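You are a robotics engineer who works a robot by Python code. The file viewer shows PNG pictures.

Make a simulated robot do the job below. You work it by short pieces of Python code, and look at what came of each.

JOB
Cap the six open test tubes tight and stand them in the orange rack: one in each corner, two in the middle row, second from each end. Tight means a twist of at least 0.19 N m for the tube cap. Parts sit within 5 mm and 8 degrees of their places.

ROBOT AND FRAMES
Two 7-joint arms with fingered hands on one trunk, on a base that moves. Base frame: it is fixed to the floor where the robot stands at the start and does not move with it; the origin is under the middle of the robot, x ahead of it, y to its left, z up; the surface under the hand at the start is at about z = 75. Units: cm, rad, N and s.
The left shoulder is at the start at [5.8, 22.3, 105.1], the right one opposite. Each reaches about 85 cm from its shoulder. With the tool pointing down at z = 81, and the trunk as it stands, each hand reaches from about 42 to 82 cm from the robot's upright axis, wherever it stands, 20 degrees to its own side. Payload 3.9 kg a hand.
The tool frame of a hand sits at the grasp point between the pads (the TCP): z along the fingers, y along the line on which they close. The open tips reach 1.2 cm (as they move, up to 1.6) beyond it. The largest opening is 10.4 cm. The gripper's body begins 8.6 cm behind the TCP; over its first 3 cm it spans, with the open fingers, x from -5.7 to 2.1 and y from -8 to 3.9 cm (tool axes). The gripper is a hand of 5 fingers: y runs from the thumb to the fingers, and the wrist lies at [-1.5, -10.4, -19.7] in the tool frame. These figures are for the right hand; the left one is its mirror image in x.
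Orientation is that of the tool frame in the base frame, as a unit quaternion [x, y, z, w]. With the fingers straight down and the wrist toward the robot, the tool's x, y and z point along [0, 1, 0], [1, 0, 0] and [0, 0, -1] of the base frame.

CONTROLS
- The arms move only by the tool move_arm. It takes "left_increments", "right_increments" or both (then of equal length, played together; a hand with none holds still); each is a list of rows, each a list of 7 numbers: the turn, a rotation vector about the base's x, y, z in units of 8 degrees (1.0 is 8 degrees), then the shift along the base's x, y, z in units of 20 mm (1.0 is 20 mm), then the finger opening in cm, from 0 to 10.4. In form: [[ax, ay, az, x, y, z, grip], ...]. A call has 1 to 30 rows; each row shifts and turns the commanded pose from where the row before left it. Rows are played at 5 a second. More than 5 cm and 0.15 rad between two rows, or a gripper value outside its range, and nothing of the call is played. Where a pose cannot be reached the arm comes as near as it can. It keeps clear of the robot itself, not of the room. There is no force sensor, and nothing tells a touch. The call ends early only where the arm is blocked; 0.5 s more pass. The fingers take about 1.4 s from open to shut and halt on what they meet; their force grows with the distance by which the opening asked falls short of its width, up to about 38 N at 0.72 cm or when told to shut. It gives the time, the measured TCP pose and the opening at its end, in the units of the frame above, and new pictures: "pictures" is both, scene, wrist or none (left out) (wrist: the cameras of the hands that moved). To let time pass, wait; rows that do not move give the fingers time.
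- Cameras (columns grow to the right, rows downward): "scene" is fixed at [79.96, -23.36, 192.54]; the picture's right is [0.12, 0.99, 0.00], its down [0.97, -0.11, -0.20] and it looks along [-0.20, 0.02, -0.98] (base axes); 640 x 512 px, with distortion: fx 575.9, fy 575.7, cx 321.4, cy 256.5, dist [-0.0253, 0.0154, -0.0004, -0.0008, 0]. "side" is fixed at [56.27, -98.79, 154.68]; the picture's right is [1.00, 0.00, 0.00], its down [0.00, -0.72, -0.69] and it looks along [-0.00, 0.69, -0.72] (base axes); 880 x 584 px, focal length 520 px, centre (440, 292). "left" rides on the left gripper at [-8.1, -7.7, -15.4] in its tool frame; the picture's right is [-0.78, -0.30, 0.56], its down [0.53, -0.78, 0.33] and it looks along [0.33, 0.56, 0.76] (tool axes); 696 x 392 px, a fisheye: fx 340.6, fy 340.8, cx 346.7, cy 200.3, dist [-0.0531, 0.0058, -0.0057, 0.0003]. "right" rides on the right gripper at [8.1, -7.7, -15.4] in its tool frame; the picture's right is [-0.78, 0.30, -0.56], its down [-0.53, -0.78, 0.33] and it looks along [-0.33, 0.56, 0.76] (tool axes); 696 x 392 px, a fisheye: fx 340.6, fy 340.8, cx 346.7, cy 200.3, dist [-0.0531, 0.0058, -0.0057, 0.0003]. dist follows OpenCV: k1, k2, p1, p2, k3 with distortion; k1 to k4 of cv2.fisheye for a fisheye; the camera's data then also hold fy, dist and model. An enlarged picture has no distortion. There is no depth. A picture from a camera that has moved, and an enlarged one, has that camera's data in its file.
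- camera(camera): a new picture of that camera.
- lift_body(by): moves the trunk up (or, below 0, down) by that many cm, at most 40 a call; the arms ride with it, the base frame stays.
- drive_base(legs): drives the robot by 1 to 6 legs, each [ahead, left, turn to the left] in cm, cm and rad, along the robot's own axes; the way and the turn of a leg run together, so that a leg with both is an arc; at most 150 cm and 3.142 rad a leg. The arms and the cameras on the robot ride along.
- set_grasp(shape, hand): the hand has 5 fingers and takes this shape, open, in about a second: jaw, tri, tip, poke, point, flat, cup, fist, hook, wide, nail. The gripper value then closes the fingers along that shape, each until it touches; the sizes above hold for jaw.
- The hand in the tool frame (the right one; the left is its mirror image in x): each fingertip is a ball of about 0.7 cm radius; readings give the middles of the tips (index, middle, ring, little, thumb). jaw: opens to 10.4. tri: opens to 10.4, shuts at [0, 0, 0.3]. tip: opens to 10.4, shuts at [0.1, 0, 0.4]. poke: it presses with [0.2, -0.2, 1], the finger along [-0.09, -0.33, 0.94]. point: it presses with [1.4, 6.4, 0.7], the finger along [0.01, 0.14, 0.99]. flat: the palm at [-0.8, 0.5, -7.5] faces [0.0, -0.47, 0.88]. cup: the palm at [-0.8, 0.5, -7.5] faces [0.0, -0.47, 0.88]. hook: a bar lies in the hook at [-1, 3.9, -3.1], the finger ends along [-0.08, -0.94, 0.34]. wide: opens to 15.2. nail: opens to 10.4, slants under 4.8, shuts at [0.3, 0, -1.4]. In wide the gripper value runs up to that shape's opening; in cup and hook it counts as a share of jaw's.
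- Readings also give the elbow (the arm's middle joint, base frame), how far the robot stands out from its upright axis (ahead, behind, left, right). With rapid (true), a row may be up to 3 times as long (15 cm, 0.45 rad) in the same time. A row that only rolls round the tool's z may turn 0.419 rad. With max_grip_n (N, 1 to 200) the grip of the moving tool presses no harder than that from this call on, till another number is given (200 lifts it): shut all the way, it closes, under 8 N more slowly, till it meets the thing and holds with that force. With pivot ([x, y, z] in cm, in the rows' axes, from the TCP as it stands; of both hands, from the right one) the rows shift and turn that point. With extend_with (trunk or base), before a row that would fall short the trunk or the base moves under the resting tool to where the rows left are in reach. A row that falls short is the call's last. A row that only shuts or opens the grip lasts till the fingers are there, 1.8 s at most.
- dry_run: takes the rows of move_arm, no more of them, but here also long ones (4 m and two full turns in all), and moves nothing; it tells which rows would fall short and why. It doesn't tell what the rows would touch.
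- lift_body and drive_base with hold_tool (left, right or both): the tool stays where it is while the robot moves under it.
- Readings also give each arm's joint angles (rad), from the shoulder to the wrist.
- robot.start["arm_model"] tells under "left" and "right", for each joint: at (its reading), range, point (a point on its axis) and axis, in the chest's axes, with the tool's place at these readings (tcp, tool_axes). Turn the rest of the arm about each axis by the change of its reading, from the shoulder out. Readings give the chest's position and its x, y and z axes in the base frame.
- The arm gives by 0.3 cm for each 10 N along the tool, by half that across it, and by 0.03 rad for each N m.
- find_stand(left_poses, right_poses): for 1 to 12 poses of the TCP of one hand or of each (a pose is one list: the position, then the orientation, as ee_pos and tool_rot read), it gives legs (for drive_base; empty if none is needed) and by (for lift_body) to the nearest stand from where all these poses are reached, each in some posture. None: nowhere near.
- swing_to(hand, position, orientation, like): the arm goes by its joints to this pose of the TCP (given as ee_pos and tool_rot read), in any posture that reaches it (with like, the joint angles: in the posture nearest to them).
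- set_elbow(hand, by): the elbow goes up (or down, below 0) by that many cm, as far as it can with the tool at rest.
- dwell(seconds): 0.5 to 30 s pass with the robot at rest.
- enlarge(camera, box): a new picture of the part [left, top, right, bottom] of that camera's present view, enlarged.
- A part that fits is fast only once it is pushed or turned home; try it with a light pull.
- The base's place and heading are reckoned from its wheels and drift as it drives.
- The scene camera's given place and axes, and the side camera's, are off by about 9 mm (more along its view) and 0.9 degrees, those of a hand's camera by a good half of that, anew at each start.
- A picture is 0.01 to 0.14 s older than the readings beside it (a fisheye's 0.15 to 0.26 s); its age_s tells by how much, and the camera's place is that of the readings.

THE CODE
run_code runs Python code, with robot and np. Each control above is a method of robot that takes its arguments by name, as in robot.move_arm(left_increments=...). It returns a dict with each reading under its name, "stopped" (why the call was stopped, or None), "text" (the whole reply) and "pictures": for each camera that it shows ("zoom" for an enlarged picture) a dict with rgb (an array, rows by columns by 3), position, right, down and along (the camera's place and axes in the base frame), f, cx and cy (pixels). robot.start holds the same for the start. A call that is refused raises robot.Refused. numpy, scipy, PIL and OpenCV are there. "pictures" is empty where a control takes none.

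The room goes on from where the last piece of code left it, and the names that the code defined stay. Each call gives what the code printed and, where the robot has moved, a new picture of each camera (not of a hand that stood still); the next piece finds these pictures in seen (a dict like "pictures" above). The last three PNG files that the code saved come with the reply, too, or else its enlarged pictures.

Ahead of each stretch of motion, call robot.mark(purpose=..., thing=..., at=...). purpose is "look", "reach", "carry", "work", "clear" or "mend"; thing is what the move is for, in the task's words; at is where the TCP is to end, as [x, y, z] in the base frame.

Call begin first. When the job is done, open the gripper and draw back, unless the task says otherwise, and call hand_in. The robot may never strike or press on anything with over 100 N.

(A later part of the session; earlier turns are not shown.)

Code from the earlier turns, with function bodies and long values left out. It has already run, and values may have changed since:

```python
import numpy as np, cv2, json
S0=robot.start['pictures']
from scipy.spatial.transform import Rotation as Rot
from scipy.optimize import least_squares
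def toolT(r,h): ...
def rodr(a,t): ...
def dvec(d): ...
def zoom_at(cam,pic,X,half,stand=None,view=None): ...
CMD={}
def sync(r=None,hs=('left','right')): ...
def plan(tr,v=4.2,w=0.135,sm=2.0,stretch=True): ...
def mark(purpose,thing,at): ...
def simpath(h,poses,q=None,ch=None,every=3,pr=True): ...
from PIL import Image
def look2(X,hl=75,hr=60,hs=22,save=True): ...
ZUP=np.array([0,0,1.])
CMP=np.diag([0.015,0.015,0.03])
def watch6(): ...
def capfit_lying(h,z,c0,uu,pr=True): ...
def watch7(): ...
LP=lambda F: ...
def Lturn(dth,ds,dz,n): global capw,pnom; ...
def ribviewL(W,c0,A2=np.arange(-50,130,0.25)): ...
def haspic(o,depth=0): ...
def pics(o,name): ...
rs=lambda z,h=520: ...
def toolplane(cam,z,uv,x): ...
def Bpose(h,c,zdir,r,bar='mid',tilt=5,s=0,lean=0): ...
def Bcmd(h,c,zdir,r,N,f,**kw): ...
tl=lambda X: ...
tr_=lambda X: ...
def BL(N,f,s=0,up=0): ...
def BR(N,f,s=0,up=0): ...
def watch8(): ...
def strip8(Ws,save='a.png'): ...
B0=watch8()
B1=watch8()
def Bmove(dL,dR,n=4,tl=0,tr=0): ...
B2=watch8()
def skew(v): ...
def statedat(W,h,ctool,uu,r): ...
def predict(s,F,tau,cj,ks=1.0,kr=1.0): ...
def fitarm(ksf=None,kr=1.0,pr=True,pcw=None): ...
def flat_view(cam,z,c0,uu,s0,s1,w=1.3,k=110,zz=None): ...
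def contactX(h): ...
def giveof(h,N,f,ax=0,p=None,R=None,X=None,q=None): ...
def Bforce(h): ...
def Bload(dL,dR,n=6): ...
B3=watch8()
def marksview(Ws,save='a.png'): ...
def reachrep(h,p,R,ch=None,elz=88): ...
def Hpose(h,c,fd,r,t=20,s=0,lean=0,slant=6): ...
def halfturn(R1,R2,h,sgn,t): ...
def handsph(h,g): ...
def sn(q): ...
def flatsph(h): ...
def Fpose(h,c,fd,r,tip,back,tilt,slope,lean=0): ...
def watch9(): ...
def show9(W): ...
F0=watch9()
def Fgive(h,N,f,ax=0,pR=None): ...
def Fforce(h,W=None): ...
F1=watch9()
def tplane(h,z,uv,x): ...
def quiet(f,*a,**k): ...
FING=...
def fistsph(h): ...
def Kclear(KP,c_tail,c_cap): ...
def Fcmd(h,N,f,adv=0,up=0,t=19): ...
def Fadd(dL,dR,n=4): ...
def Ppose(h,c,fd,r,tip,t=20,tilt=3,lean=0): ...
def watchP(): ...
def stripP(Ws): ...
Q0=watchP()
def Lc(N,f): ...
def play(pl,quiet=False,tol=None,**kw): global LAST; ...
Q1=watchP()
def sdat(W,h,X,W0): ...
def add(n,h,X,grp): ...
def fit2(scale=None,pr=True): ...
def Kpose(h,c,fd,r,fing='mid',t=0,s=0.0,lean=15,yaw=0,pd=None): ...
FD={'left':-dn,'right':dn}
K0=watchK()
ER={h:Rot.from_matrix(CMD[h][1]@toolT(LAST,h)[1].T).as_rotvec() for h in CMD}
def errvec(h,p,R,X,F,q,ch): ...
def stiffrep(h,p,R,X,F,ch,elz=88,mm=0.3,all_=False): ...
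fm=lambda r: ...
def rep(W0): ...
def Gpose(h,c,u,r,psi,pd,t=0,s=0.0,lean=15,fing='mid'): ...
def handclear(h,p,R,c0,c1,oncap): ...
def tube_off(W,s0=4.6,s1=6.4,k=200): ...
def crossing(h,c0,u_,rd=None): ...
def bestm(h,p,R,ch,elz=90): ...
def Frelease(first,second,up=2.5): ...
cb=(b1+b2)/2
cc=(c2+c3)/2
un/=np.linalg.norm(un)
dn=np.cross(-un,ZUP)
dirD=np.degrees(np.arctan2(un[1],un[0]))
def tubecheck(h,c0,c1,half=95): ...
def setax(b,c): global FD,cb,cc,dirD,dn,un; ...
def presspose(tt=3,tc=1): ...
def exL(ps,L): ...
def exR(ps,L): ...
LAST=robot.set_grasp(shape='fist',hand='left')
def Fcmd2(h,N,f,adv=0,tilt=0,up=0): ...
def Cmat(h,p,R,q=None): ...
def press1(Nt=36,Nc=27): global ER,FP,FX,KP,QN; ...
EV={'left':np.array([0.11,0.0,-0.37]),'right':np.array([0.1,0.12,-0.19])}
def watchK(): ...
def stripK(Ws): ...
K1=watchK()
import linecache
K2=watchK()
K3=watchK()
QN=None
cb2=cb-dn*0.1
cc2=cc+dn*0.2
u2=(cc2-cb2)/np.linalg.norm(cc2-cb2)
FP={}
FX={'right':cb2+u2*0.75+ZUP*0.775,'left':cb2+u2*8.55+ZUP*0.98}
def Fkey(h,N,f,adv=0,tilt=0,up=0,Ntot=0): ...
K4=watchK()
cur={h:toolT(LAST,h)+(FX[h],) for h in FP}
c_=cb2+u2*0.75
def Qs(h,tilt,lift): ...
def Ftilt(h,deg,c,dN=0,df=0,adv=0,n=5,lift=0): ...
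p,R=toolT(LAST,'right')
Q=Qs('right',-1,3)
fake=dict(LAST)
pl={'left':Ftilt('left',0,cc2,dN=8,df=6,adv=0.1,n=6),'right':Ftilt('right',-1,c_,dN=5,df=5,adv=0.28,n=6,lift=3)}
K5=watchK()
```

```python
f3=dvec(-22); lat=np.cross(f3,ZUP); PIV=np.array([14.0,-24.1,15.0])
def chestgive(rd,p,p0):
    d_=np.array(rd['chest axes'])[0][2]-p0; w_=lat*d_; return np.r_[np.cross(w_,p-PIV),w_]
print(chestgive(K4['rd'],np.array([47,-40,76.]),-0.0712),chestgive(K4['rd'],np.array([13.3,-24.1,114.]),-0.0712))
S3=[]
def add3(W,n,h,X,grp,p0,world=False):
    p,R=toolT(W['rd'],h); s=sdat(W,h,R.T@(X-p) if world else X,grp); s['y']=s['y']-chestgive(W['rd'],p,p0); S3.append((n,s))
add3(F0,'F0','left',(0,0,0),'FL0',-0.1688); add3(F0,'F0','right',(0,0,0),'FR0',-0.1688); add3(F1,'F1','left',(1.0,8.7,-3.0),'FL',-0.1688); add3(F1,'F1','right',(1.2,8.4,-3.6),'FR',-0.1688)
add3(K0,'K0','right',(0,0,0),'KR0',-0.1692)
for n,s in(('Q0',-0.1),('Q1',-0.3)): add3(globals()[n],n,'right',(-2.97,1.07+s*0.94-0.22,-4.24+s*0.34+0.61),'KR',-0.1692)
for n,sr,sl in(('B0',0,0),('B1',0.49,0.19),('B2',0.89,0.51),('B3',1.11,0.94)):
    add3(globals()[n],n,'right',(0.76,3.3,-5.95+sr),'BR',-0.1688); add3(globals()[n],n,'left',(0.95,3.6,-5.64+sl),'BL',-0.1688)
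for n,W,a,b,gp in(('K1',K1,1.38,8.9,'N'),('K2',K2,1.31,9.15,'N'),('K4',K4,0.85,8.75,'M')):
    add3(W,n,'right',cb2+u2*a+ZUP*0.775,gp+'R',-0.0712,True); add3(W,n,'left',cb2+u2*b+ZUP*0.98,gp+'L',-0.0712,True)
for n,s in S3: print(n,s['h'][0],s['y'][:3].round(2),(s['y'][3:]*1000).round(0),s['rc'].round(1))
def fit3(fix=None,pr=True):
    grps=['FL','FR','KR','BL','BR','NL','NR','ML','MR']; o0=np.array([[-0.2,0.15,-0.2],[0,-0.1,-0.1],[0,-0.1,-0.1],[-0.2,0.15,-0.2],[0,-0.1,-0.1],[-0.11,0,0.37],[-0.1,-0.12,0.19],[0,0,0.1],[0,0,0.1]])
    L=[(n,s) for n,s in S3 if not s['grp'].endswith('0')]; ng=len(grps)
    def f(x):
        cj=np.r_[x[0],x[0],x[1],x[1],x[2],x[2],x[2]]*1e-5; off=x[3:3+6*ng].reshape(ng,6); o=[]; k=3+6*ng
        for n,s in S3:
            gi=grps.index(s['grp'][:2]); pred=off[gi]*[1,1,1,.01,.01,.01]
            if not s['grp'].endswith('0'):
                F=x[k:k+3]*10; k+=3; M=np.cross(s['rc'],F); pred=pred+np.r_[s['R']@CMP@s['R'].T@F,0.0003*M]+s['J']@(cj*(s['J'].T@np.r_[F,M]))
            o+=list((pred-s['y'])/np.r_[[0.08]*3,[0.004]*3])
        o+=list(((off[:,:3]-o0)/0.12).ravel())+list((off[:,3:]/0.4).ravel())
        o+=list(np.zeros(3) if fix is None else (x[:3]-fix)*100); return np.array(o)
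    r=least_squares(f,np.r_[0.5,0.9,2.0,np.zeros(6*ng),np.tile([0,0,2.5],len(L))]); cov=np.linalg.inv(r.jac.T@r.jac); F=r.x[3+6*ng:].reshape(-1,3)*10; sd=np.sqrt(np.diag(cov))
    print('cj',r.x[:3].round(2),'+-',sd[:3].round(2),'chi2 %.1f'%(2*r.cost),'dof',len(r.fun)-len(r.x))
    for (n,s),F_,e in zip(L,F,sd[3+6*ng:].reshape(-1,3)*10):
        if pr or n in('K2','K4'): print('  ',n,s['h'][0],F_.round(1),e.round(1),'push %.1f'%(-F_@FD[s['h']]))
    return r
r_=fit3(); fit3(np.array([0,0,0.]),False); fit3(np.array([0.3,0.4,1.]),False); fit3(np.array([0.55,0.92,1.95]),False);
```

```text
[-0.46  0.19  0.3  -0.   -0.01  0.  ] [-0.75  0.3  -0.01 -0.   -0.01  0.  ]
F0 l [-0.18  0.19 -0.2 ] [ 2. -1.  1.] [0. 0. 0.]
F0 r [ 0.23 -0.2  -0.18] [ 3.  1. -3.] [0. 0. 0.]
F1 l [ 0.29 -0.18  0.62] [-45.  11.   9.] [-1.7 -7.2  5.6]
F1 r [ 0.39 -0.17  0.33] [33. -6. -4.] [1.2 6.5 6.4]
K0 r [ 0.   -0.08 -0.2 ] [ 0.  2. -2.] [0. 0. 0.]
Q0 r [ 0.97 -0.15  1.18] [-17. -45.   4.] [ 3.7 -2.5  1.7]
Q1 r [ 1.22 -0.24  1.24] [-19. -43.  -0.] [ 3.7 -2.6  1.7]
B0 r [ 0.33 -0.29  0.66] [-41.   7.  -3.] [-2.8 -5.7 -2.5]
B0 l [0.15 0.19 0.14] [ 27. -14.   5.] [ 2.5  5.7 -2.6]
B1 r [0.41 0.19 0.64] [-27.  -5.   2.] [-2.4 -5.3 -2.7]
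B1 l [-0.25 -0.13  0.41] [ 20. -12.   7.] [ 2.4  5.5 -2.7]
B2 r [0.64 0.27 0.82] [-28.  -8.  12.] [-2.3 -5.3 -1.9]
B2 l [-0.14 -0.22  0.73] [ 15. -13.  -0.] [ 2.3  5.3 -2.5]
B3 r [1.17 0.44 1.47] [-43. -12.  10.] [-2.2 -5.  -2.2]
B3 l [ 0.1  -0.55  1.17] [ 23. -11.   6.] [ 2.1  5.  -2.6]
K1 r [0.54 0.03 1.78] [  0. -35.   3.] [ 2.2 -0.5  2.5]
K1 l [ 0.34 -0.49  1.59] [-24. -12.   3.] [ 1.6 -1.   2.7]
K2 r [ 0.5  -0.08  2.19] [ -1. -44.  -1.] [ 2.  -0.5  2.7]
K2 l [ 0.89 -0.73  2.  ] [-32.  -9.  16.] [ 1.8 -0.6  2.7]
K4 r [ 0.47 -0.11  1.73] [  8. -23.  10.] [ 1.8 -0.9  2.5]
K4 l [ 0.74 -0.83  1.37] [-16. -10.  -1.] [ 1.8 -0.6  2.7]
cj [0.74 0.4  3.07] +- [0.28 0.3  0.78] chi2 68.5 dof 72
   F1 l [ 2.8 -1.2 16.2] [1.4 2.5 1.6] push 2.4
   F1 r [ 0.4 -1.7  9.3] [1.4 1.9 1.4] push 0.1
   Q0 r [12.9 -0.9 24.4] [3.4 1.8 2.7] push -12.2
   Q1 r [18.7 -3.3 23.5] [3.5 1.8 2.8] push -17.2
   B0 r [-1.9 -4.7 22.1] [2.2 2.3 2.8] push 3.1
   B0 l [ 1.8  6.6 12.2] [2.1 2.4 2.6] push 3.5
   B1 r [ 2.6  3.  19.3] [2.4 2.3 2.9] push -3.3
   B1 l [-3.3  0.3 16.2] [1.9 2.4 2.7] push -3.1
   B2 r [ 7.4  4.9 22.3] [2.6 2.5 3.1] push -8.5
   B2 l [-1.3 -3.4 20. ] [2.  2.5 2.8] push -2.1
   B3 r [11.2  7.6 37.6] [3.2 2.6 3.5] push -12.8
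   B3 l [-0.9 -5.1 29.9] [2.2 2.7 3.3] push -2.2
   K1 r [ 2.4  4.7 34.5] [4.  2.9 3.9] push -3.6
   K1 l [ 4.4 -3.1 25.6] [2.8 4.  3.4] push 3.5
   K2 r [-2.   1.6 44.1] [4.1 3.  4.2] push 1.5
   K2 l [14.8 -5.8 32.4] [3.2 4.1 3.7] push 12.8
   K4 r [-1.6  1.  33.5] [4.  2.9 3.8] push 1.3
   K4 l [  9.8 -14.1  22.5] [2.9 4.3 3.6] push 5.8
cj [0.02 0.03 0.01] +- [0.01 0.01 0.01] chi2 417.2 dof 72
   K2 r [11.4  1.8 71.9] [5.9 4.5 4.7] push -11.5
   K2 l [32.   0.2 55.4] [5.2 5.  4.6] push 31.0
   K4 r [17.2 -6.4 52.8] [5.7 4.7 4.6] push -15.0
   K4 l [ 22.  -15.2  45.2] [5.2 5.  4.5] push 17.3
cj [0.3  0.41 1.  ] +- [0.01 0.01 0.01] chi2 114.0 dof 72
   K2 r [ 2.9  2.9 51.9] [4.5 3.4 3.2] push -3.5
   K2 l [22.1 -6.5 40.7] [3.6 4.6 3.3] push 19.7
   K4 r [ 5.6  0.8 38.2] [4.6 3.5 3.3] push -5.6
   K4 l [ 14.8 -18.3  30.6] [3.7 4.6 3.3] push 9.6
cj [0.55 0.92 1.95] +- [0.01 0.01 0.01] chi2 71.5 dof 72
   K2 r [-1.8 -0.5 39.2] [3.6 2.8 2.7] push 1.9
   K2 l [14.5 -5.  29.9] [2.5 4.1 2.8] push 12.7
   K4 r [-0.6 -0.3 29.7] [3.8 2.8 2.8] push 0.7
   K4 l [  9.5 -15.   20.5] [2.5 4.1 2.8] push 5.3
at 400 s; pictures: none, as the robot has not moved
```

```python
import re
for k in sorted([k for k in linecache.cache if k.startswith('code')],key=lambda s:int(s[4:])):
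    L_=linecache.cache[k][2]; o=[]
    for l in L_:
        if l.startswith((' ','def')): continue
        m=re.findall(r"set_grasp\([^)]*\)|max_grip_n=\d+|grip\('[a-z]+',[^)]*\)|closeboth\([^)]*\)|roll1\([^)]*\)|twist\([^)]*\)|windback\([^)]*\)|mark\('[a-z]+'|go\([a-z0-9]*,'[a-z]+'",l)
        o+=[x.replace('set_grasp','SG').replace('shape=','').replace('hand=','').replace("'",'').replace('max_grip_n','N').replace('mark(','').replace('go(pl,','') for x in m]
    if o and int(k[4:])<262: print(k[4:],' '.join(o))
```

```text
13 SG(tri,right)
15 reach SG(tri,left)
18 reach
20 reach
21 N=20
25 carry
34 N=5
35 carry
43 mend
44 mend N=8
47 carry
49 carry
52 work
55 mend
58 work
62 work
63 work
64 work grip(left,14)
65 N=6 work
69 mend
70 mend N=8
71 carry
72 reach
73 N=6
74 reach SG(hook,right)
75 look grip(right,12,0.0)
76 reach SG(tri,right)
79 N=8
89 mend N=8
91 carry N=6
93 reach N=12
94 reach grip(right,12)
95 twist(65,25) work N=12
96 twist(65,25) work N=12
97 windback(130,50) work N=12
98 work closeboth(20) twist(65,25) work N=20
99 work grip(right,10,rows=5)
107 mend N=10
111 reach SG(fist,right)
114 reach N=12
116 look grip(right,200,rows=3)
119 reach SG(jaw,right) reach N=20
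120 reach SG(tip,right)
121 reach grip(right,20,rows=3)
122 work N=20
126 work N=20 roll1(left,30) N=20
128 work N=20 roll1(left,25,adv=0) N=20
130 work N=20
131 work N=20
133 mend SG(tri,right) mend N=12
134 reach N=16 reach closeboth(16)
135 mend N=16
136 work
137 work
140 mend N=14
141 reach N=10
143 reach grip(right,10,rows=2) work N=20
144 N=20
147 carry N=16
148 reach N=20
149 work N=200
152 work
153 work grip(left,30,0.0,rows=2) roll1(left,15,step=5,adv=0)
158 mend
160 work
162 work
165 work N=200
167 work
169 work
171 work
172 work
174 work
176 work
177 work
180 work
182 work
184 work
185 work
192 work SG(fist,left)
198 work
199 work
202 work
206 work
217 work
220 work work
225 work
227 work
230 work
232 work
236 work
237 work
238 work
241 work SG(tri,left)
243 work N=200
244 work
248 work SG(fist,left)
249 work
250 work
252 work
255 work
257 clear reach SG(tri,left)
259 reach
260 reach grip(left,8) carry
at 400 s; pictures: none, as the robot has not moved
```

```python
SLP={('K1','right'):4.0,('K1','left'):0.6,('K2','right'):2.0,('K2','left'):0,('K4','right'):3.1,('K4','left'):0.4}
WW={'F1':(F1,-0.1688),'Q0':(Q0,-0.1692),'Q1':(Q1,-0.1692),'B0':(B0,-0.1688),'B1':(B1,-0.1688),'B2':(B2,-0.1688),'B3':(B3,-0.1688),'K1':(K1,-0.0712),'K2':(K2,-0.0712),'K4':(K4,-0.0712)}
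def fit4(pr=True,kfix=None):
    grps=['FL','FR','KR','BL','BR','NL','NR','ML','MR']; o0=np.array([[-0.2,0.15,-0.2],[0,-0.1,-0.1],[0,-0.1,-0.1],[-0.2,0.15,-0.2],[0,-0.1,-0.1],[-0.11,0,0.37],[-0.1,-0.12,0.19],[0,0,0.1],[0,0,0.1]])
    L=[(n,s) for n,s in S3 if not s['grp'].endswith('0')]; ng=len(grps); PX={(n,s['h']):toolT(WW[n][0]['rd'],s['h'])[0] for n,s in L}; CG={(n,s['h']):chestgive(WW[n][0]['rd'],PX[n,s['h']],WW[n][1]) for n,s in L}
    def f(x):
        cj=np.r_[x[0],x[0],x[1],x[1],x[2],x[2],x[2]]*1e-5; off=x[6:6+6*ng].reshape(ng,6); o=[]; k=6+6*ng; tw={}; mo={}
        for n,s in S3:
            gi=grps.index(s['grp'][:2]); pred=off[gi]*[1,1,1,.01,.01,.01]; h=s['h']
            if not s['grp'].endswith('0'):
                F=x[k:k+3]*10; k+=3; M=np.cross(s['rc'],F); pred=pred+np.r_[s['R']@CMP@s['R'].T@F,0.0003*M]+s['J']@(cj*(s['J'].T@np.r_[F,M]))+(x[3]-1)*CG[n,h]
                mo[n]=mo.get(n,0)+np.cross(PX[n,h]+s['rc']-PIV,F)@lat
                if (n,h) in SLP: pu=-F@FD[h]; sl=F[2]*np.radians(SLP[n,h]); tw[n]=tw.get(n,0)+((1.88*pu+sl)*0.775 if h=='right' else -(2*pu+sl)*0.98)
            o+=list((pred-s['y'])/np.r_[[0.08]*3,[0.004]*3])
        o+=list(((off[:,:3]-o0)/0.12).ravel())+list((off[:,3:]/0.4).ravel())+[v/2.0 for v in tw.values()]
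        o+=[(mo[n]*x[4+(n[0]=='K')]*1e-6-(np.array(WW[n][0]['rd']['chest axes'])[0][2]-WW[n][1]))/0.0006 for n in mo]+[(x[4]-x[5])/0.5,0 if kfix is None else (x[3]-kfix)*100]; return np.array(o)
    r=least_squares(f,np.r_[0.5,0.9,2.0,1,3,3,np.zeros(6*ng),np.tile([0,0,2.5],len(L))]); cov=np.linalg.inv(r.jac.T@r.jac); F=r.x[6+6*ng:].reshape(-1,3)*10; sd=np.sqrt(np.diag(cov))
    print('cj,k,cch',r.x[:6].round(2),'+-',sd[:6].round(2),'chi2 %.1f'%(2*r.cost),'dof',len(r.fun)-len(r.x))
    for (n,s),F_,e in zip(L,F,sd[6+6*ng:].reshape(-1,3)*10):
        if n[0]=='K' or (pr and n in('Q1','B3')): print('  ',n,s['h'][0],F_.round(1),e.round(1),'push %.1f'%(-F_@FD[s['h']]))
    return r
r4=fit4(); r5=fit4(False,1.0); r6=fit4(False,0.0)
Z=look2((cc+cb)/2,hl=90,hr=90,hs=20)
for h in FP: print(h,crossing(h,cb2-dn*0.3,u2))
```

```text
cj,k,cch [0.58 0.68 2.44 0.36 2.89 2.87] +- [0.26 0.28 0.74 0.12 0.3  0.3 ] chi2 60.0 dof 81
   Q1 r [14.2 -2.2 26.7] [2.7 1.8 2.5] push -13.2
   B3 r [11.   9.9 40. ] [3.2 2.9 3.5] push -13.2
   B3 l [-2.4 -5.7 33.1] [2.1 2.9 3.4] push -3.8
   K1 r [-1.   3.8 34.9] [2.5 2.7 3.3] push -0.1
   K1 l [ 1.4 -2.7 26.5] [2.1 3.9 3.1] push 0.6
   K2 r [-9.  -0.6 45.9] [2.5 2.9 3.7] push 8.8
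   K2 l [ 9.3 -5.  34.3] [2.2 4.  3.5] push 7.7
   K4 r [-6.4  3.4 38.3] [2.6 2.8 3.5] push 5.3
   K4 l [ 5.3 -4.6 29.4] [2.2 3.9 3.3] push 3.9
cj,k,cch [1.24 0.04 4.15 1.   3.47 3.37] +- [0.28 0.3  0.8  0.01 0.37 0.38] chi2 90.2 dof 81
   K1 r [-1.4  3.  33.1] [2.4 2.3 3.5] push 0.6
   K1 l [ 2.7 -5.1 22.3] [2.  3.2 3.1] push 1.3
   K2 r [-8.4 -0.2 43.8] [2.4 2.5 3.9] push 8.2
   K2 l [10.1 -8.3 28.7] [2.1 3.3 3.5] push 7.6
   K4 r [-7.   2.5 36.5] [2.4 2.4 3.6] push 6.1
   K4 l [ 6.9 -7.1 24.5] [2.1 3.2 3.3] push 4.9
cj,k,cch [0.29 0.98 1.69 0.   2.59 2.61] +- [0.22 0.25 0.65 0.01 0.23 0.25] chi2 68.6 dof 81
   K1 r [-0.9  4.7 35.8] [2.6 2.9 3.3] push -0.4
   K1 l [ 0.5 -0.5 28.5] [2.1 4.2 3. ] push 0.4
   K2 r [-9.5 -0.4 46.9] [2.6 3.1 3.6] push 9.3
   K2 l [ 8.6 -1.9 37.1] [2.2 4.3 3.3] push 7.9
   K4 r [-6.2  4.5 39.2] [2.7 3.  3.4] push 4.8
   K4 l [ 4.2 -2.3 31.7] [2.2 4.2 3.1] push 3.4
right along tube 0.72 along link -0.30 dist 1.83 slope 2.7
left along tube 8.41 along link -0.16 dist 2.02 slope 0.2
at 400 s; pictures: a.png, b.png
```

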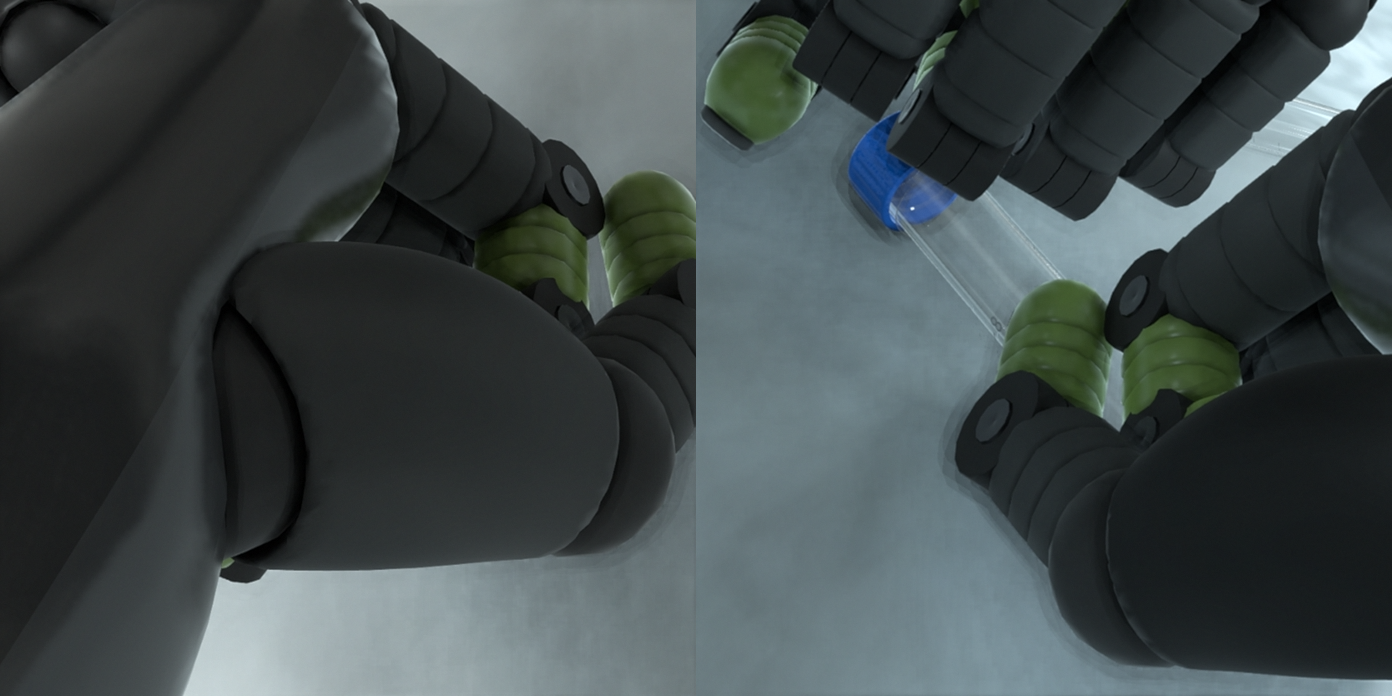

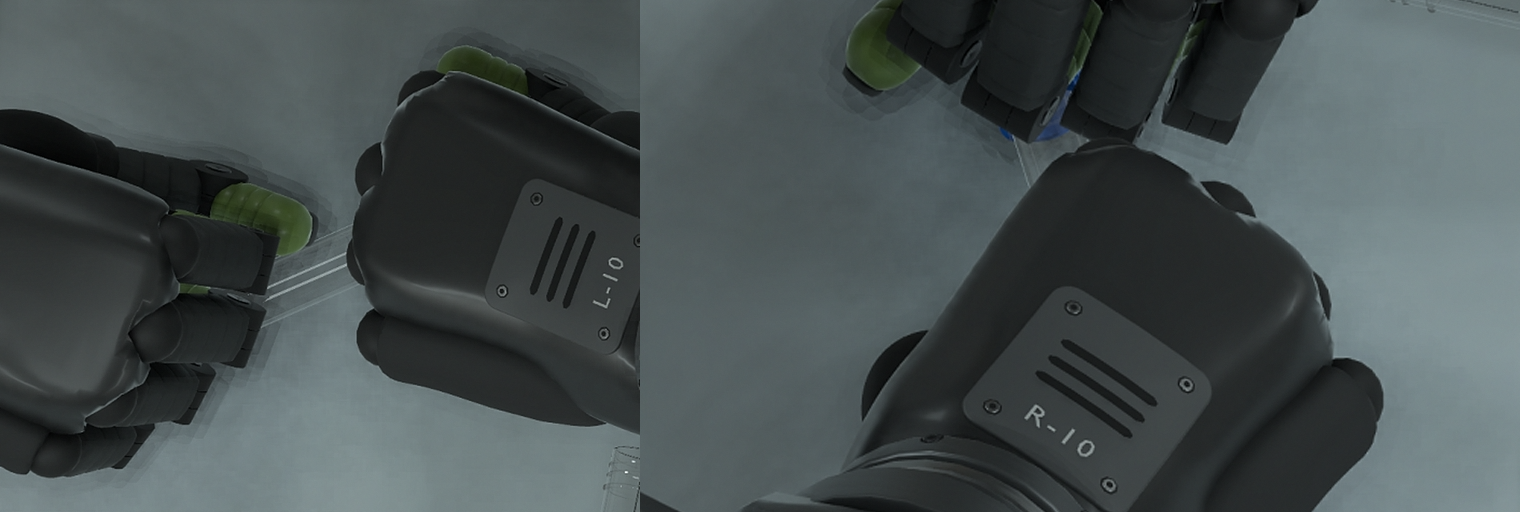

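```python
for n,W in(('K0',K0),('K1',K1),('K2',K2),('K3',K3),('K4',K4),('K5',K5)): print(n,'R',W['rd']['right_fingertips'][1],W['rd']['right_fingertips'][4],'L',W['rd']['left_fingertips'][1])
print(FING)
z=Z['right']; c,a,im=capfit_lying('right',z,cc2-dn*0.3,u2); print('expected',cc2-dn*0.3, 'tail',cb2-dn*0.3)
```

```text
K0 R [-1.01, -0.71, -5.86] [1.87, 1.83, -1.92] L [0.81, -0.74, -5.78]
K1 R [-1.08, -0.71, -5.87] [1.87, 1.83, -1.92] L [0.9, -0.57, -5.88]
K2 R [-1.08, -0.71, -5.87] [1.87, 1.83, -1.92] L [0.97, -0.85, -5.91]
K3 R [-0.91, -0.66, -5.49] [1.87, 1.83, -1.92] L [1.01, -0.82, -5.49]
K4 R [-1.02, -0.61, -5.9] [2.08, 1.83, -2.01] L [1.01, -0.6, -5.96]
K5 R [-0.86, -0.97, -5.46] [1.9, 1.95, -2.05] L [0.95, -0.98, -5.66]
{'index': ((1.2, 2.75, -8.2), (0.78, 2.5, -3.48), (0.58, -0.02, -4.4), (0.48, -0.6, -5.83), 0.73), 'mid': ((-0.95, 3.2, -8.0), (-0.97, 2.8, -3.17), (-1.0, -0.05, -4.22), (-1.01, -0.72, -5.8), 0.76), 'ring': ((-3.0, 2.75, -8.4), (-2.72, 2.44, -3.72), (-2.56, -0.29, -4.75), (-2.5, -0.93, -6.3), 0.73), 'little': ((-4.8, 1.8, -8.6), (-4.2, 1.6, -4.45), (-3.87, -0.39, -5.28), (-3.66, -0.96, -6.65), 0.65)}
right cap [ 47.18 -37.12  75.99] dir 108.6 cost 3.2
expected [ 47.18 -37.16  76.  ] tail [ 49.74 -45.54  75.8 ]
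at 400 s; pictures: none, as the robot has not moved
```

```python
setax(cb2-dn*0.3,c)
CJ=np.array([0.58,0.58,0.68,0.68,2.44,2.44,2.44])*1e-5
def presspose(tt=1.5,tc=0,lR=19,sR=0.65,yR=45,xR=0.85,xL=0.2):
    return {'right':Gpose('right',cb+un*xR+ZUP*0.2,un,0.775,dirD-yR,-dn,t=tt,s=sR,lean=lR),'left':Gpose('left',cc-un*xL+ZUP*0.15,un,0.98,dirD+137,dn,t=tc,s=0.5,lean=15)}
for lR,sR,yR in((16,0.4,45),(19,0.65,45),(22,0.65,45),(19,0.65,52),(19,0.9,45)):
    K_=presspose(lR=lR,sR=sR,yR=yR); K_={h:(p+FD[h]*0.45,R,X) for h,(p,R,X) in K_.items()}; print(lR,sR,yR,Kclear(K_,cb,cc))
for h in FP: p,R=toolT(LAST,h); K_=presspose()[h]; print(h,K_[0]-p,Rot.from_matrix(K_[1]@R.T).as_rotvec(degrees=True))
```

```text
tail [ 49.74 -45.54] cap [ 47.18 -37.12] len 8.80 dir 106.9
16 0.4 45 
  right table 0.81(43) i 0.85/5.09 m 0.20/5.88 r 0.70/7.63 l 1.96/9.00 th 0.26/3.92
  left table 1.03(43) i 1.56/1.22 m 0.38/0.14 r 0.42/0.57 l 1.57/1.83 th 2.03/1.75
  gap 2.53 (23,40)
19 0.65 45 
  right table 0.99(43) i 0.96/5.31 m 0.21/6.04 r 0.63/7.76 l 1.89/9.00 th 0.52/4.12
  left table 1.03(43) i 1.56/1.22 m 0.38/0.14 r 0.42/0.57 l 1.57/1.83 th 2.03/1.75
  gap 2.72 (23,40)
22 0.65 45 
  right table 1.16(43) i 1.04/5.35 m 0.21/6.04 r 0.55/7.75 l 1.80/9.00 th 0.64/4.13
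  left table 1.03(43) i 1.56/1.22 m 0.38/0.14 r 0.42/0.57 l 1.57/1.83 th 2.03/1.75
  gap 2.69 (23,40)
19 0.65 52 
  right table 0.98(43) i 0.94/5.22 m 0.20/6.12 r 0.55/7.92 l 1.79/9.00 th 0.26/3.85
  left table 1.03(43) i 1.56/1.22 m 0.38/0.14 r 0.42/0.57 l 1.57/1.83 th 2.03/1.75
  gap 2.37 (23,40)
19 0.9 45 
  right table 0.99(43) i 0.99/5.49 m 0.20/6.20 r 0.63/7.92 l 1.91/9.00 th 0.67/4.33
  left table 1.03(43) i 1.56/1.22 m 0.38/0.14 r 0.42/0.57 l 1.57/1.83 th 2.03/1.75
  gap 2.96 (23,40)
right [-0.73 -0.61  0.04] [1.49 2.96 0.62]
left [ 0.08  0.73 -0.06] [-0.21  1.97  2.45]
at 400 s; pictures: none, as the robot has not moved
```

```python
def presspose(tt=1.5,tc=0,lR=21,sR=0.8,yR=45,xR=0.85,xL=0.2):
    return {'right':Gpose('right',cb+un*xR+ZUP*0.2,un,0.775,dirD-yR,-dn,t=tt,s=sR,lean=lR),'left':Gpose('left',cc-un*xL+ZUP*0.15,un,0.98,dirD+137,dn,t=tc,s=0.5,lean=15)}
KP=presspose(); sync()
pl=plan({h:[(CMD[h][0]+ZUP*0.9,CMD[h][1],0.0,2),(KP[h][0]+ZUP*0.9,KP[h][1],0.0,2)] for h in KP},sm=1.0)
mark('mend','tube cap',KP['left'][0]+ZUP*0.9); play(pl)
K6=watchK(); stripK([K5,K6])
c,a,im=capfit_lying('right',K6['r'],cc,un); print(cc)
for h in FP: print(h,crossing(h,cb,un),LAST[h+'_fingertips'][1])
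```

```text
right t=401.9 pos [ 46.84 -44.47  74.85] err [-0.16 -0.1  -0.31] rot err [-0.    0.02 -0.01] grip 9.63
left t=401.9 pos [ 45.5  -35.99  75.04] err [-0.2  -0.02 -0.2 ] rot err [ 0.01  0.01 -0.  ] grip 0.00
right cap [ 47.52 -37.2   75.99] dir 109.9 cost 8.9
[ 47.18 -37.12  76.  ]
right along tube 0.94 along link 1.05 dist 2.27 slope 2.3 [-0.99, -0.68, -5.8]
left along tube 8.78 along link 0.25 dist 2.77 slope -0.1 [0.94, -0.74, -5.69]
at 402 s; pictures: scene, right, left, side, a.png
```

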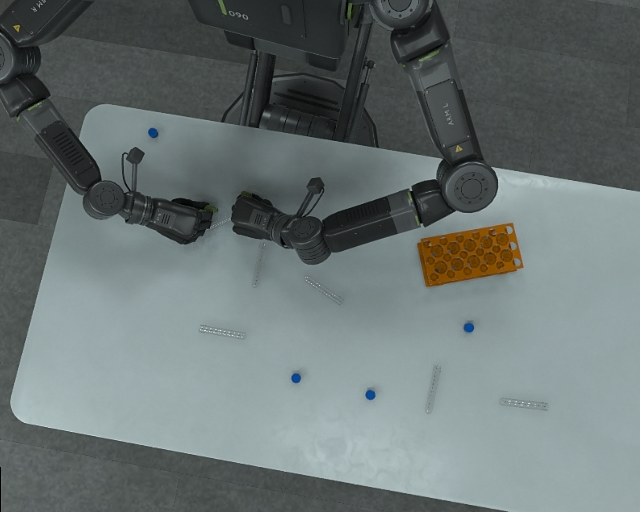

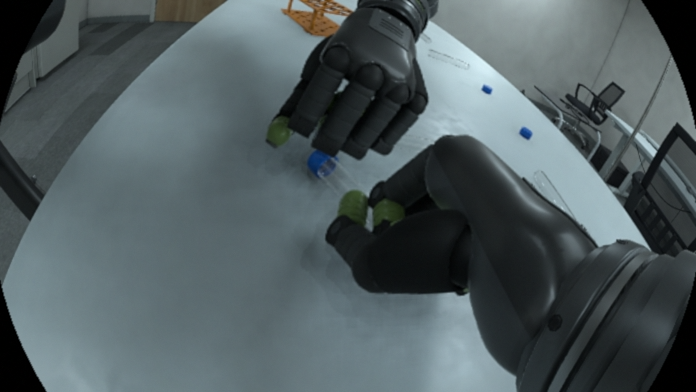

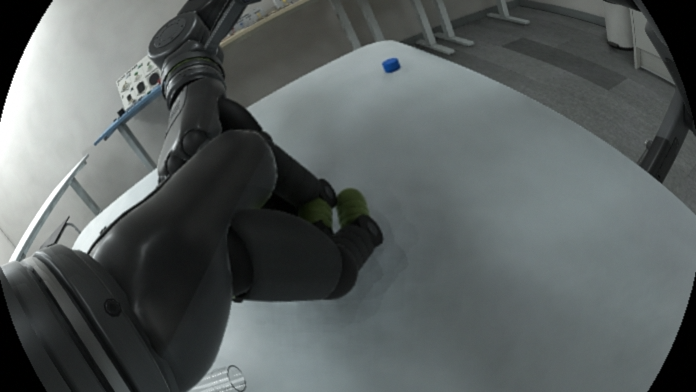

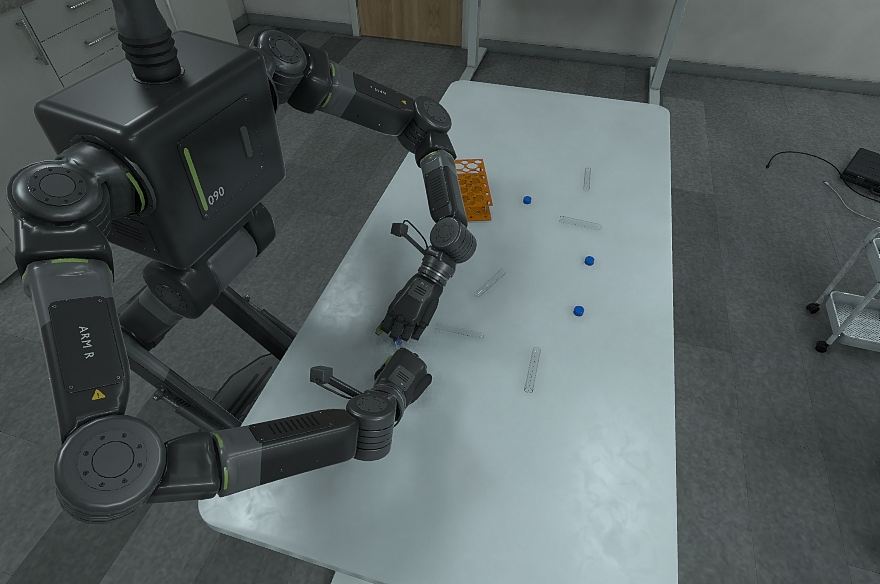

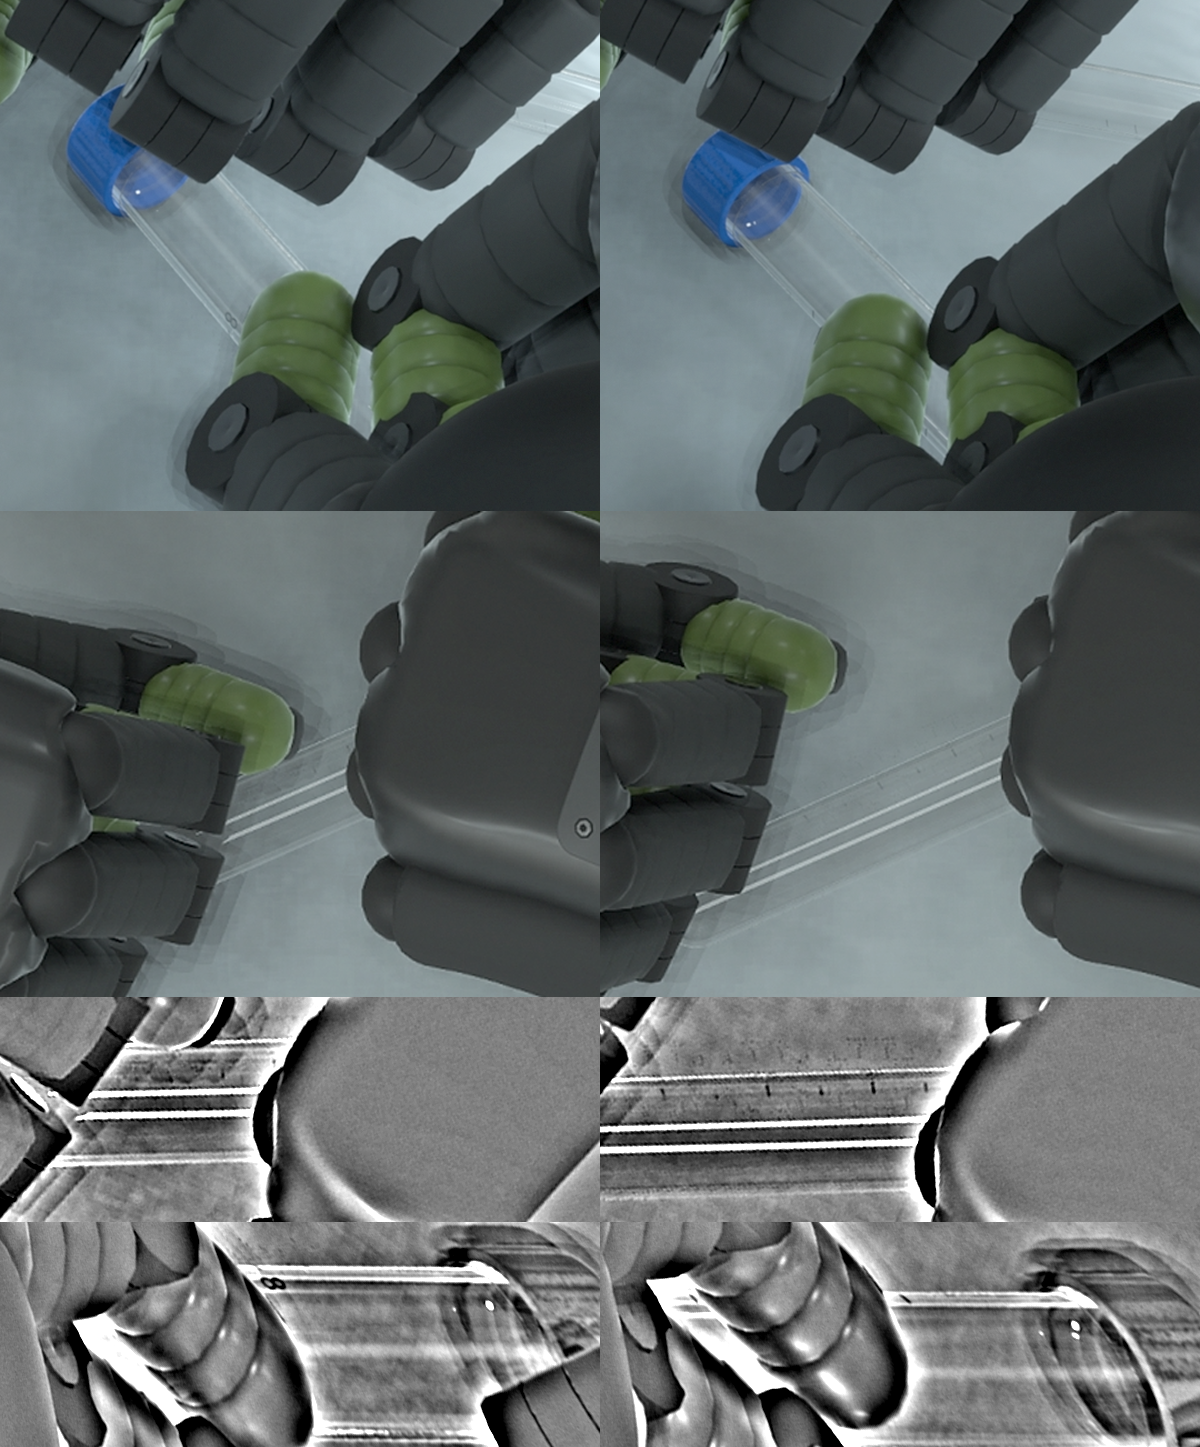

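```python
def flatpair(z,b,u,s0=-1.5,s1=9.8,k=110,cam='scene'):
    im=np.repeat(flat_view(cam,z,b,u,s0,s1,w=1.5,k=k)[...,None],3,2)
    for y in(-0.775,0.775): im[int(1.5*k-y*k),::8]=(255,0,0)
    for a in np.arange(0,180,6): x=int((-s0-0.775*np.sin(np.radians(a)))*k); y=int((1.5+0.775*np.cos(np.radians(a)))*k); im[y-1:y+1,x-1:x+1]=(255,0,0)
    return im
bn=cb-dn*0.42; cn=(c+cc-dn*0.38)/2; u3=(cn-bn)/np.linalg.norm(cn-bn)
zs=zoom_at('scene',S0['scene'],(bn+cn)/2,34); zd=zoom_at('side',S0['side'],(bn+cn)/2,30)
Image.fromarray(np.vstack([flatpair(zs,bn,u3),flatpair(K6['r'],bn,u3,cam='right'),flatpair(zd,bn,u3,cam='side')])).save('a.png')
```

```text
at 402 s; pictures: a.png
```

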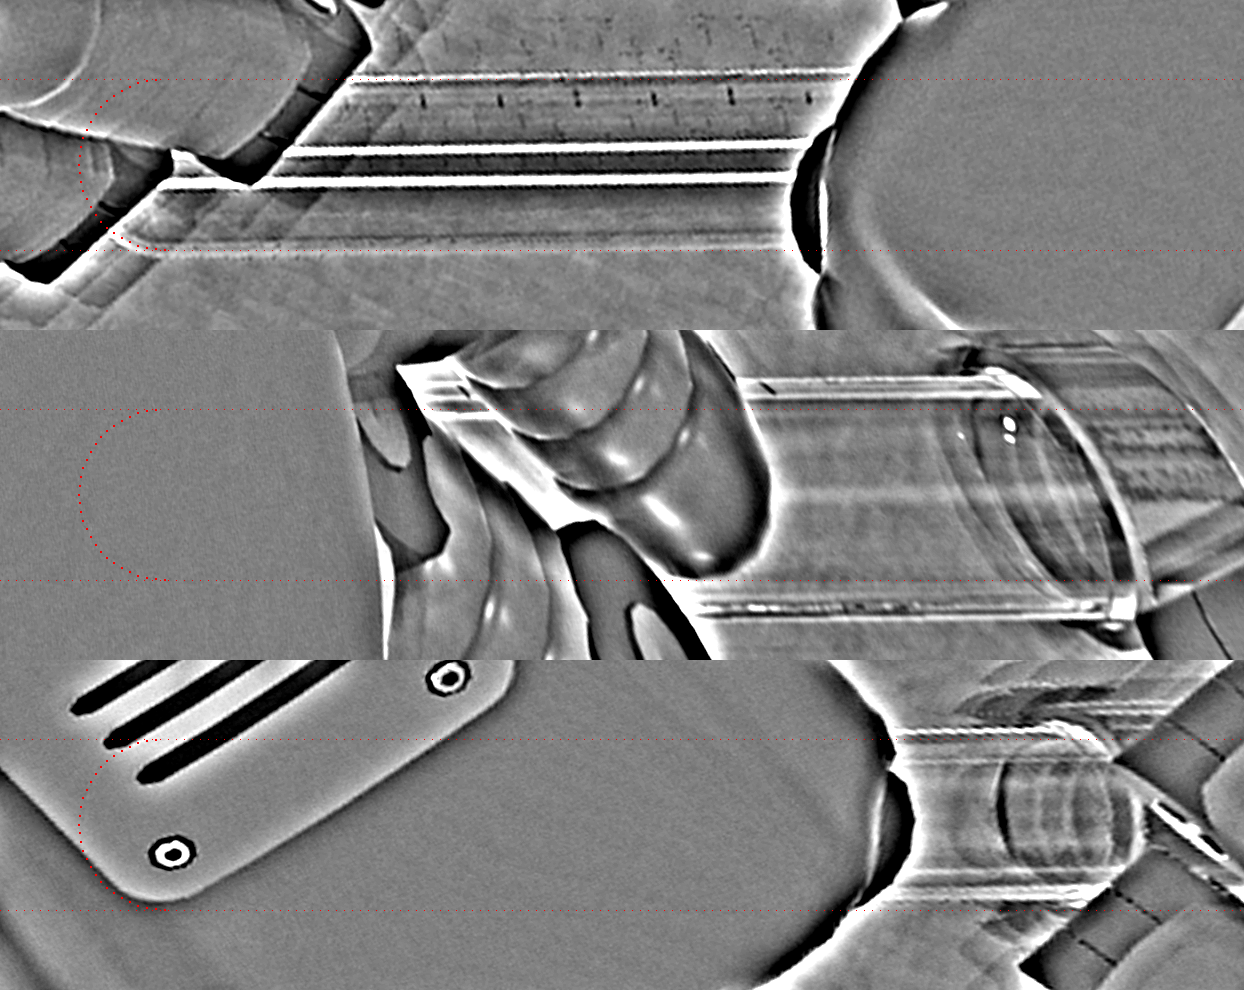

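```python
setax(bn,cn+dn*0.04)
def Fcmd3(NF,up=0,tilt=0):
    """NF: {hand:(N,push)}; commanded poses that give these forces at the planned contacts"""
    b_=np.r_[LAST['robot x, y, heading'][:2],15.0]; hd=LAST['robot x, y, heading'][2]; la=np.cross([np.cos(hd),np.sin(hd),0],ZUP)
    F={h:ZUP*NF[h][0]-FD[h]*NF[h][1] for h in NF}; w_=la*0.36*2.88e-6*sum(np.cross(FX[h]-b_,F[h])@la for h in F); o={}
    for h in NF:
        p,R,X=FP[h]; gv=Fgive(h,*NF[h])+np.r_[np.cross(w_,p-b_),w_]; c=X-ZUP*0.9; Q=rodr(np.cross(ZUP,FD[h]),np.radians(tilt))
        o[h]=(c+Q@(p-c)+EV[h]-gv[:3]-ZUP*(0.002*NF[h][0]-up),Rot.from_rotvec(ER[h]*0.5-gv[3:]).as_matrix()@Q@R,0.0)
    return o
def pressplan(Nt=52,Nc=37,ft=21,fc=16,pre=2,**kw):
    global KP,FP,FX,QN
    KP=presspose(**kw); FP=dict(KP); FX={h:KP[h][2] for h in KP}; QN={h:simpath(h,[(KP[h][0],KP[h][1],0)],pr=False)[-1][0] for h in KP}
    z_={'right':(0,0),'left':(0,0)}; top=Fcmd3(z_,up=0.45,tilt=2); rows=[]
    for t in np.linspace(0,1,pre+1)[1:]: rows.append({h:(CMD[h][0]+(top[h][0]-CMD[h][0])*(1-(1-t)**2),Rot.from_rotvec(Rot.from_matrix(top[h][1]@CMD[h][1].T).as_rotvec()*(1-(1-t)**2)).as_matrix()@CMD[h][1],0.0) for h in top})
    rows.append(Fcmd3(z_,up=0.1,tilt=2))
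    for a,b,tl in((0.12,0.03,2),(0.3,0.13,2),(0.48,0.26,1.7),(0.64,0.42,1.2),(0.84,0.68,0.6),(1,1,0)): rows.append(Fcmd3({'right':(Nt*a,ft*b),'left':(Nc*a,fc*b)},tilt=tl))
    return {h:[(*CMD[h],0.0)]+[r[h] for r in rows] for h in('left','right')}
def Fest(W=None):
    rd,cmd=(LAST,CMD) if W is None else (W['rd'],W['cmd']); b_=np.r_[rd['robot x, y, heading'][:2],15.0]; hd=rd['robot x, y, heading'][2]; la=np.cross([np.cos(hd),np.sin(hd),0],ZUP)
    def f(x):
        X={'right':x[:3],'left':x[3:]}; F={h:ZUP*X[h][0]-FD[h]*X[h][1]+un*X[h][2] for h in X}; w_=la*0.36*2.88e-6*sum(np.cross(FX[h]-b_,F[h])@la for h in F); o=[]
        for h in X:
            p,R=toolT(rd,h); y=np.r_[p-cmd[h][0]+EV[h],Rot.from_matrix(R@cmd[h][1].T).as_rotvec()+ER[h]*0.5]
            o+=list((Fgive(h,*X[h],pR=(p,R))+np.r_[np.cross(w_,p-b_),w_]-y)/np.r_[[0.11]*3,[0.005]*3])
        return np.array(o+[(x[1]*1.93*0.775-x[4]*2*0.98)/2])
    s=least_squares(f,np.zeros(6)); x=s.x; print('tail N %.0f push %.1f ax %.0f | cap N %.0f push %.1f ax %.0f | twist %.3f chi2 %.1f'%(*x,(x[1]*1.93*0.775+x[4]*2*0.98)/200,2*s.cost)); return x
EV={h:CMD[h][0]-toolT(LAST,h)[0] for h in CMD}; ER={h:Rot.from_matrix(CMD[h][1]@toolT(LAST,h)[1].T).as_rotvec() for h in CMD}
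pl=pressplan(pre=1)
for h in pl: print(h,[(x[0]-EV[h]-FP[h][0]).round(2).tolist() for x in pl[h]])
mark('work','tube cap',FP['left'][0]); play(pl)
K7=watchK(); stripK([K6,K7]); Fest()
for h in FP: print(Fforce(h)); print('    ',crossing(h,cb,un),LAST[h+'_fingertips'][1],LAST[h+'_fingertips'][4])
print(LAST['chest axes'][0])
```

```text
tail [ 50.14 -45.42] cap [ 47.49 -37.12] len 8.71 dir 107.7
left [[-0.5, -0.01, 0.7], [0.06, 0.02, 0.41], [0.06, 0.02, 0.06], [0.03, 0.06, -0.28], [-0.07, 0.11, -0.66], [-0.2, 0.16, -1.03], [-0.36, 0.19, -1.36], [-0.61, 0.22, -1.78], [-0.9, 0.22, -2.12]]
right [[-0.54, -0.19, 0.59], [-0.05, -0.02, 0.53], [-0.05, -0.02, 0.18], [-0.1, -0.03, -0.25], [-0.14, -0.04, -0.73], [-0.14, -0.05, -1.22], [-0.1, -0.05, -1.65], [0.01, -0.04, -2.17], [0.19, -0.02, -2.56]]
left t=404.2 pos [ 46.22 -36.48  74.52] err [ 0.92 -0.74  2.1 ] rot err [-0.04 -0.01  0.02] grip 0.00
right t=404.2 pos [ 48.39 -44.21  74.35] err [ 0.66 -0.01  2.34] rot err [ 0.01 -0.05 -0.01] grip 9.63
time: 404.2
left_ee_pos: [46.22, -36.48, 74.52]
left_tool_rot: [0.957, -0.194, -0.16, 0.142]
left_grip_width: 0.0
left_shape: fist
left_fingertips: [[-0.65, -0.5, -5.84], [0.99, -0.71, -5.55], [2.52, -1.01, -6.39], [3.68, -0.97, -6.67], [-1.91, 1.79, -2.03]]
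left_joint angles: [0.902, 0.686, -1.372, 1.682, 1.974, -0.791, -1.007]
left_elbow: [51.57, 4.95, 96.43]
right_ee_pos: [48.39, -44.21, 74.35]
right_tool_rot: [0.266, 0.932, 0.198, -0.144]
right_grip_width: 9.63
right_shape: fist
right_fingertips: [[0.62, -0.46, -5.71], [-0.92, -0.68, -5.61], [-2.54, -0.9, -6.35], [-3.66, -0.96, -6.59], [1.94, 1.85, -1.91]]
right_joint angles: [1.136, 0.707, -1.641, 1.504, 2.372, -0.745, -1.133]
right_elbow: [21.69, -73.31, 100.91]
left joints allow a turn about the tool's z of: [2.443, -0.349]
right joints allow a turn about the tool's z of: [0.698, -2.269]
trunk travel left (down, up): [-25.6, 13.6]
robot x, y, heading: [14.03, -24.15, -0.389]
stands out: [49.3, 39.1, 48.7, 49.0]
chest position: [13.39, -24.27, 113.97]
chest axes: [[0.9207, -0.3839, -0.0707], [0.3848, 0.923, 0.0], [0.0653, -0.0273, 0.9975]]
stopped in row 8 (right hand): the arm was blocked; the commanded pose is now the measured one
Traceback (most recent call last):
  File "code284", line 30, in <module>
    mark('work','tube cap',FP['left'][0]); play(pl)
                                           ~~~~^^^^
  File "code244", line 17, in play
    if bad: print(r['text']); raise RuntimeError('move fell short or stopped')
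                              ^^^^^^^^^^^^^^^^^^^^^^^^^^^^^^^^^^^^^^^^^^^^^^^^
RuntimeError: move fell short or stopped
at 404 s; pictures: scene, right, left, side
```

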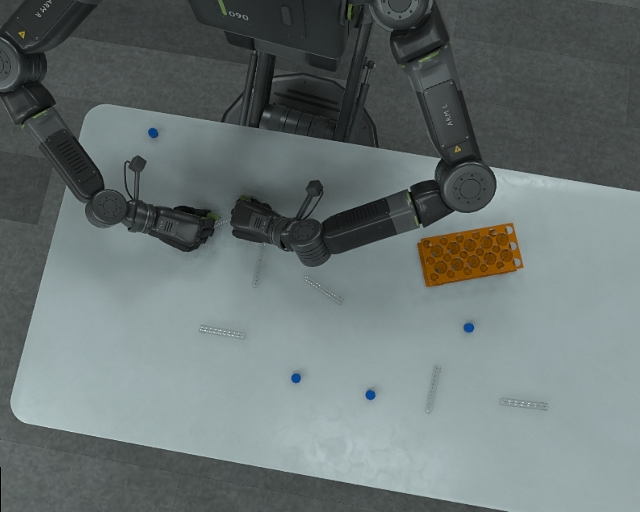

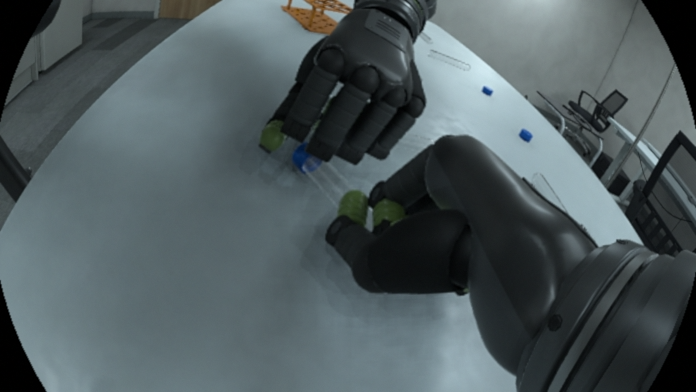

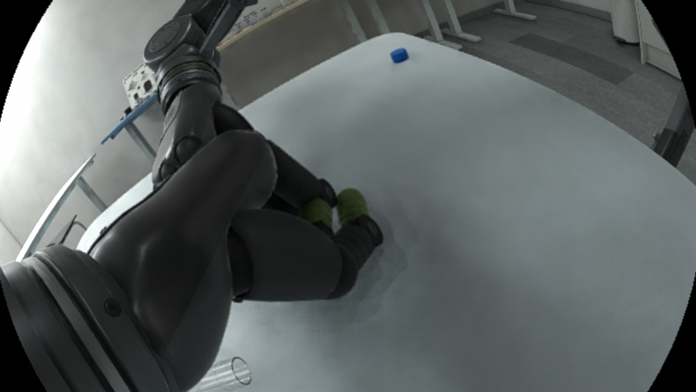

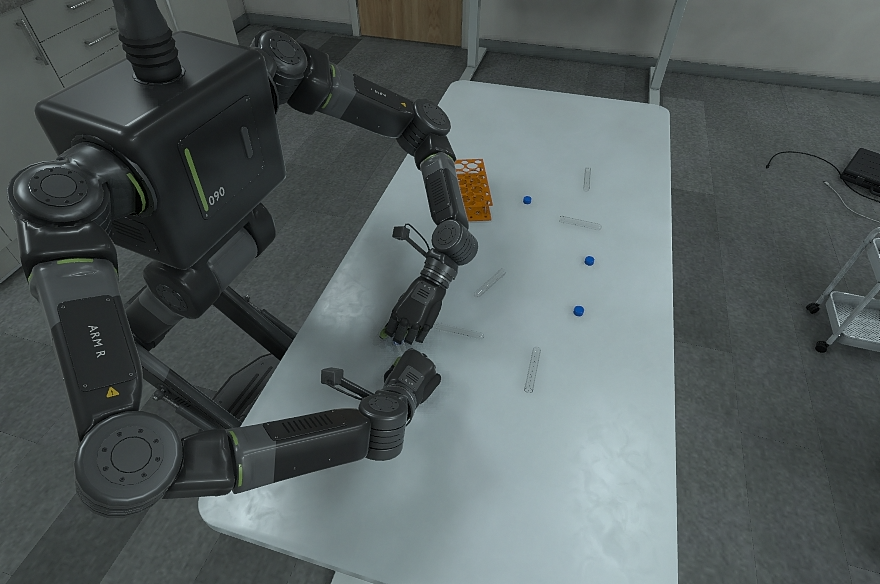

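```python
sync(); K7=watchK(); stripK([K6,K7])
c,a,im=capfit_lying('right',K7['r'],cc-dn*0.2,un); print(cc, 'cap moved dn %.2f un %.2f'%((c-cc)@dn,(c-cc)@un))
for h in FP: print(h,crossing(h,cb,un),LAST[h+'_fingertips'][1],(toolT(LAST,h)[0]-FP[h][0]))
```

```text
right cap [ 47.51 -36.89  75.99] dir 110.2 cost 6.9
[ 47.49 -37.12  76.  ] cap moved dn -0.08 un 0.22
right along tube -0.33 along link -0.55 dist 1.86 slope 2.1 [-0.92, -0.68, -5.61] [1.01 0.07 0.09]
left along tube 7.96 along link 0.55 dist 2.30 slope -0.3 [0.99, -0.71, -5.55] [ 0.22 -0.5   0.18]
at 404 s; pictures: a.png
```

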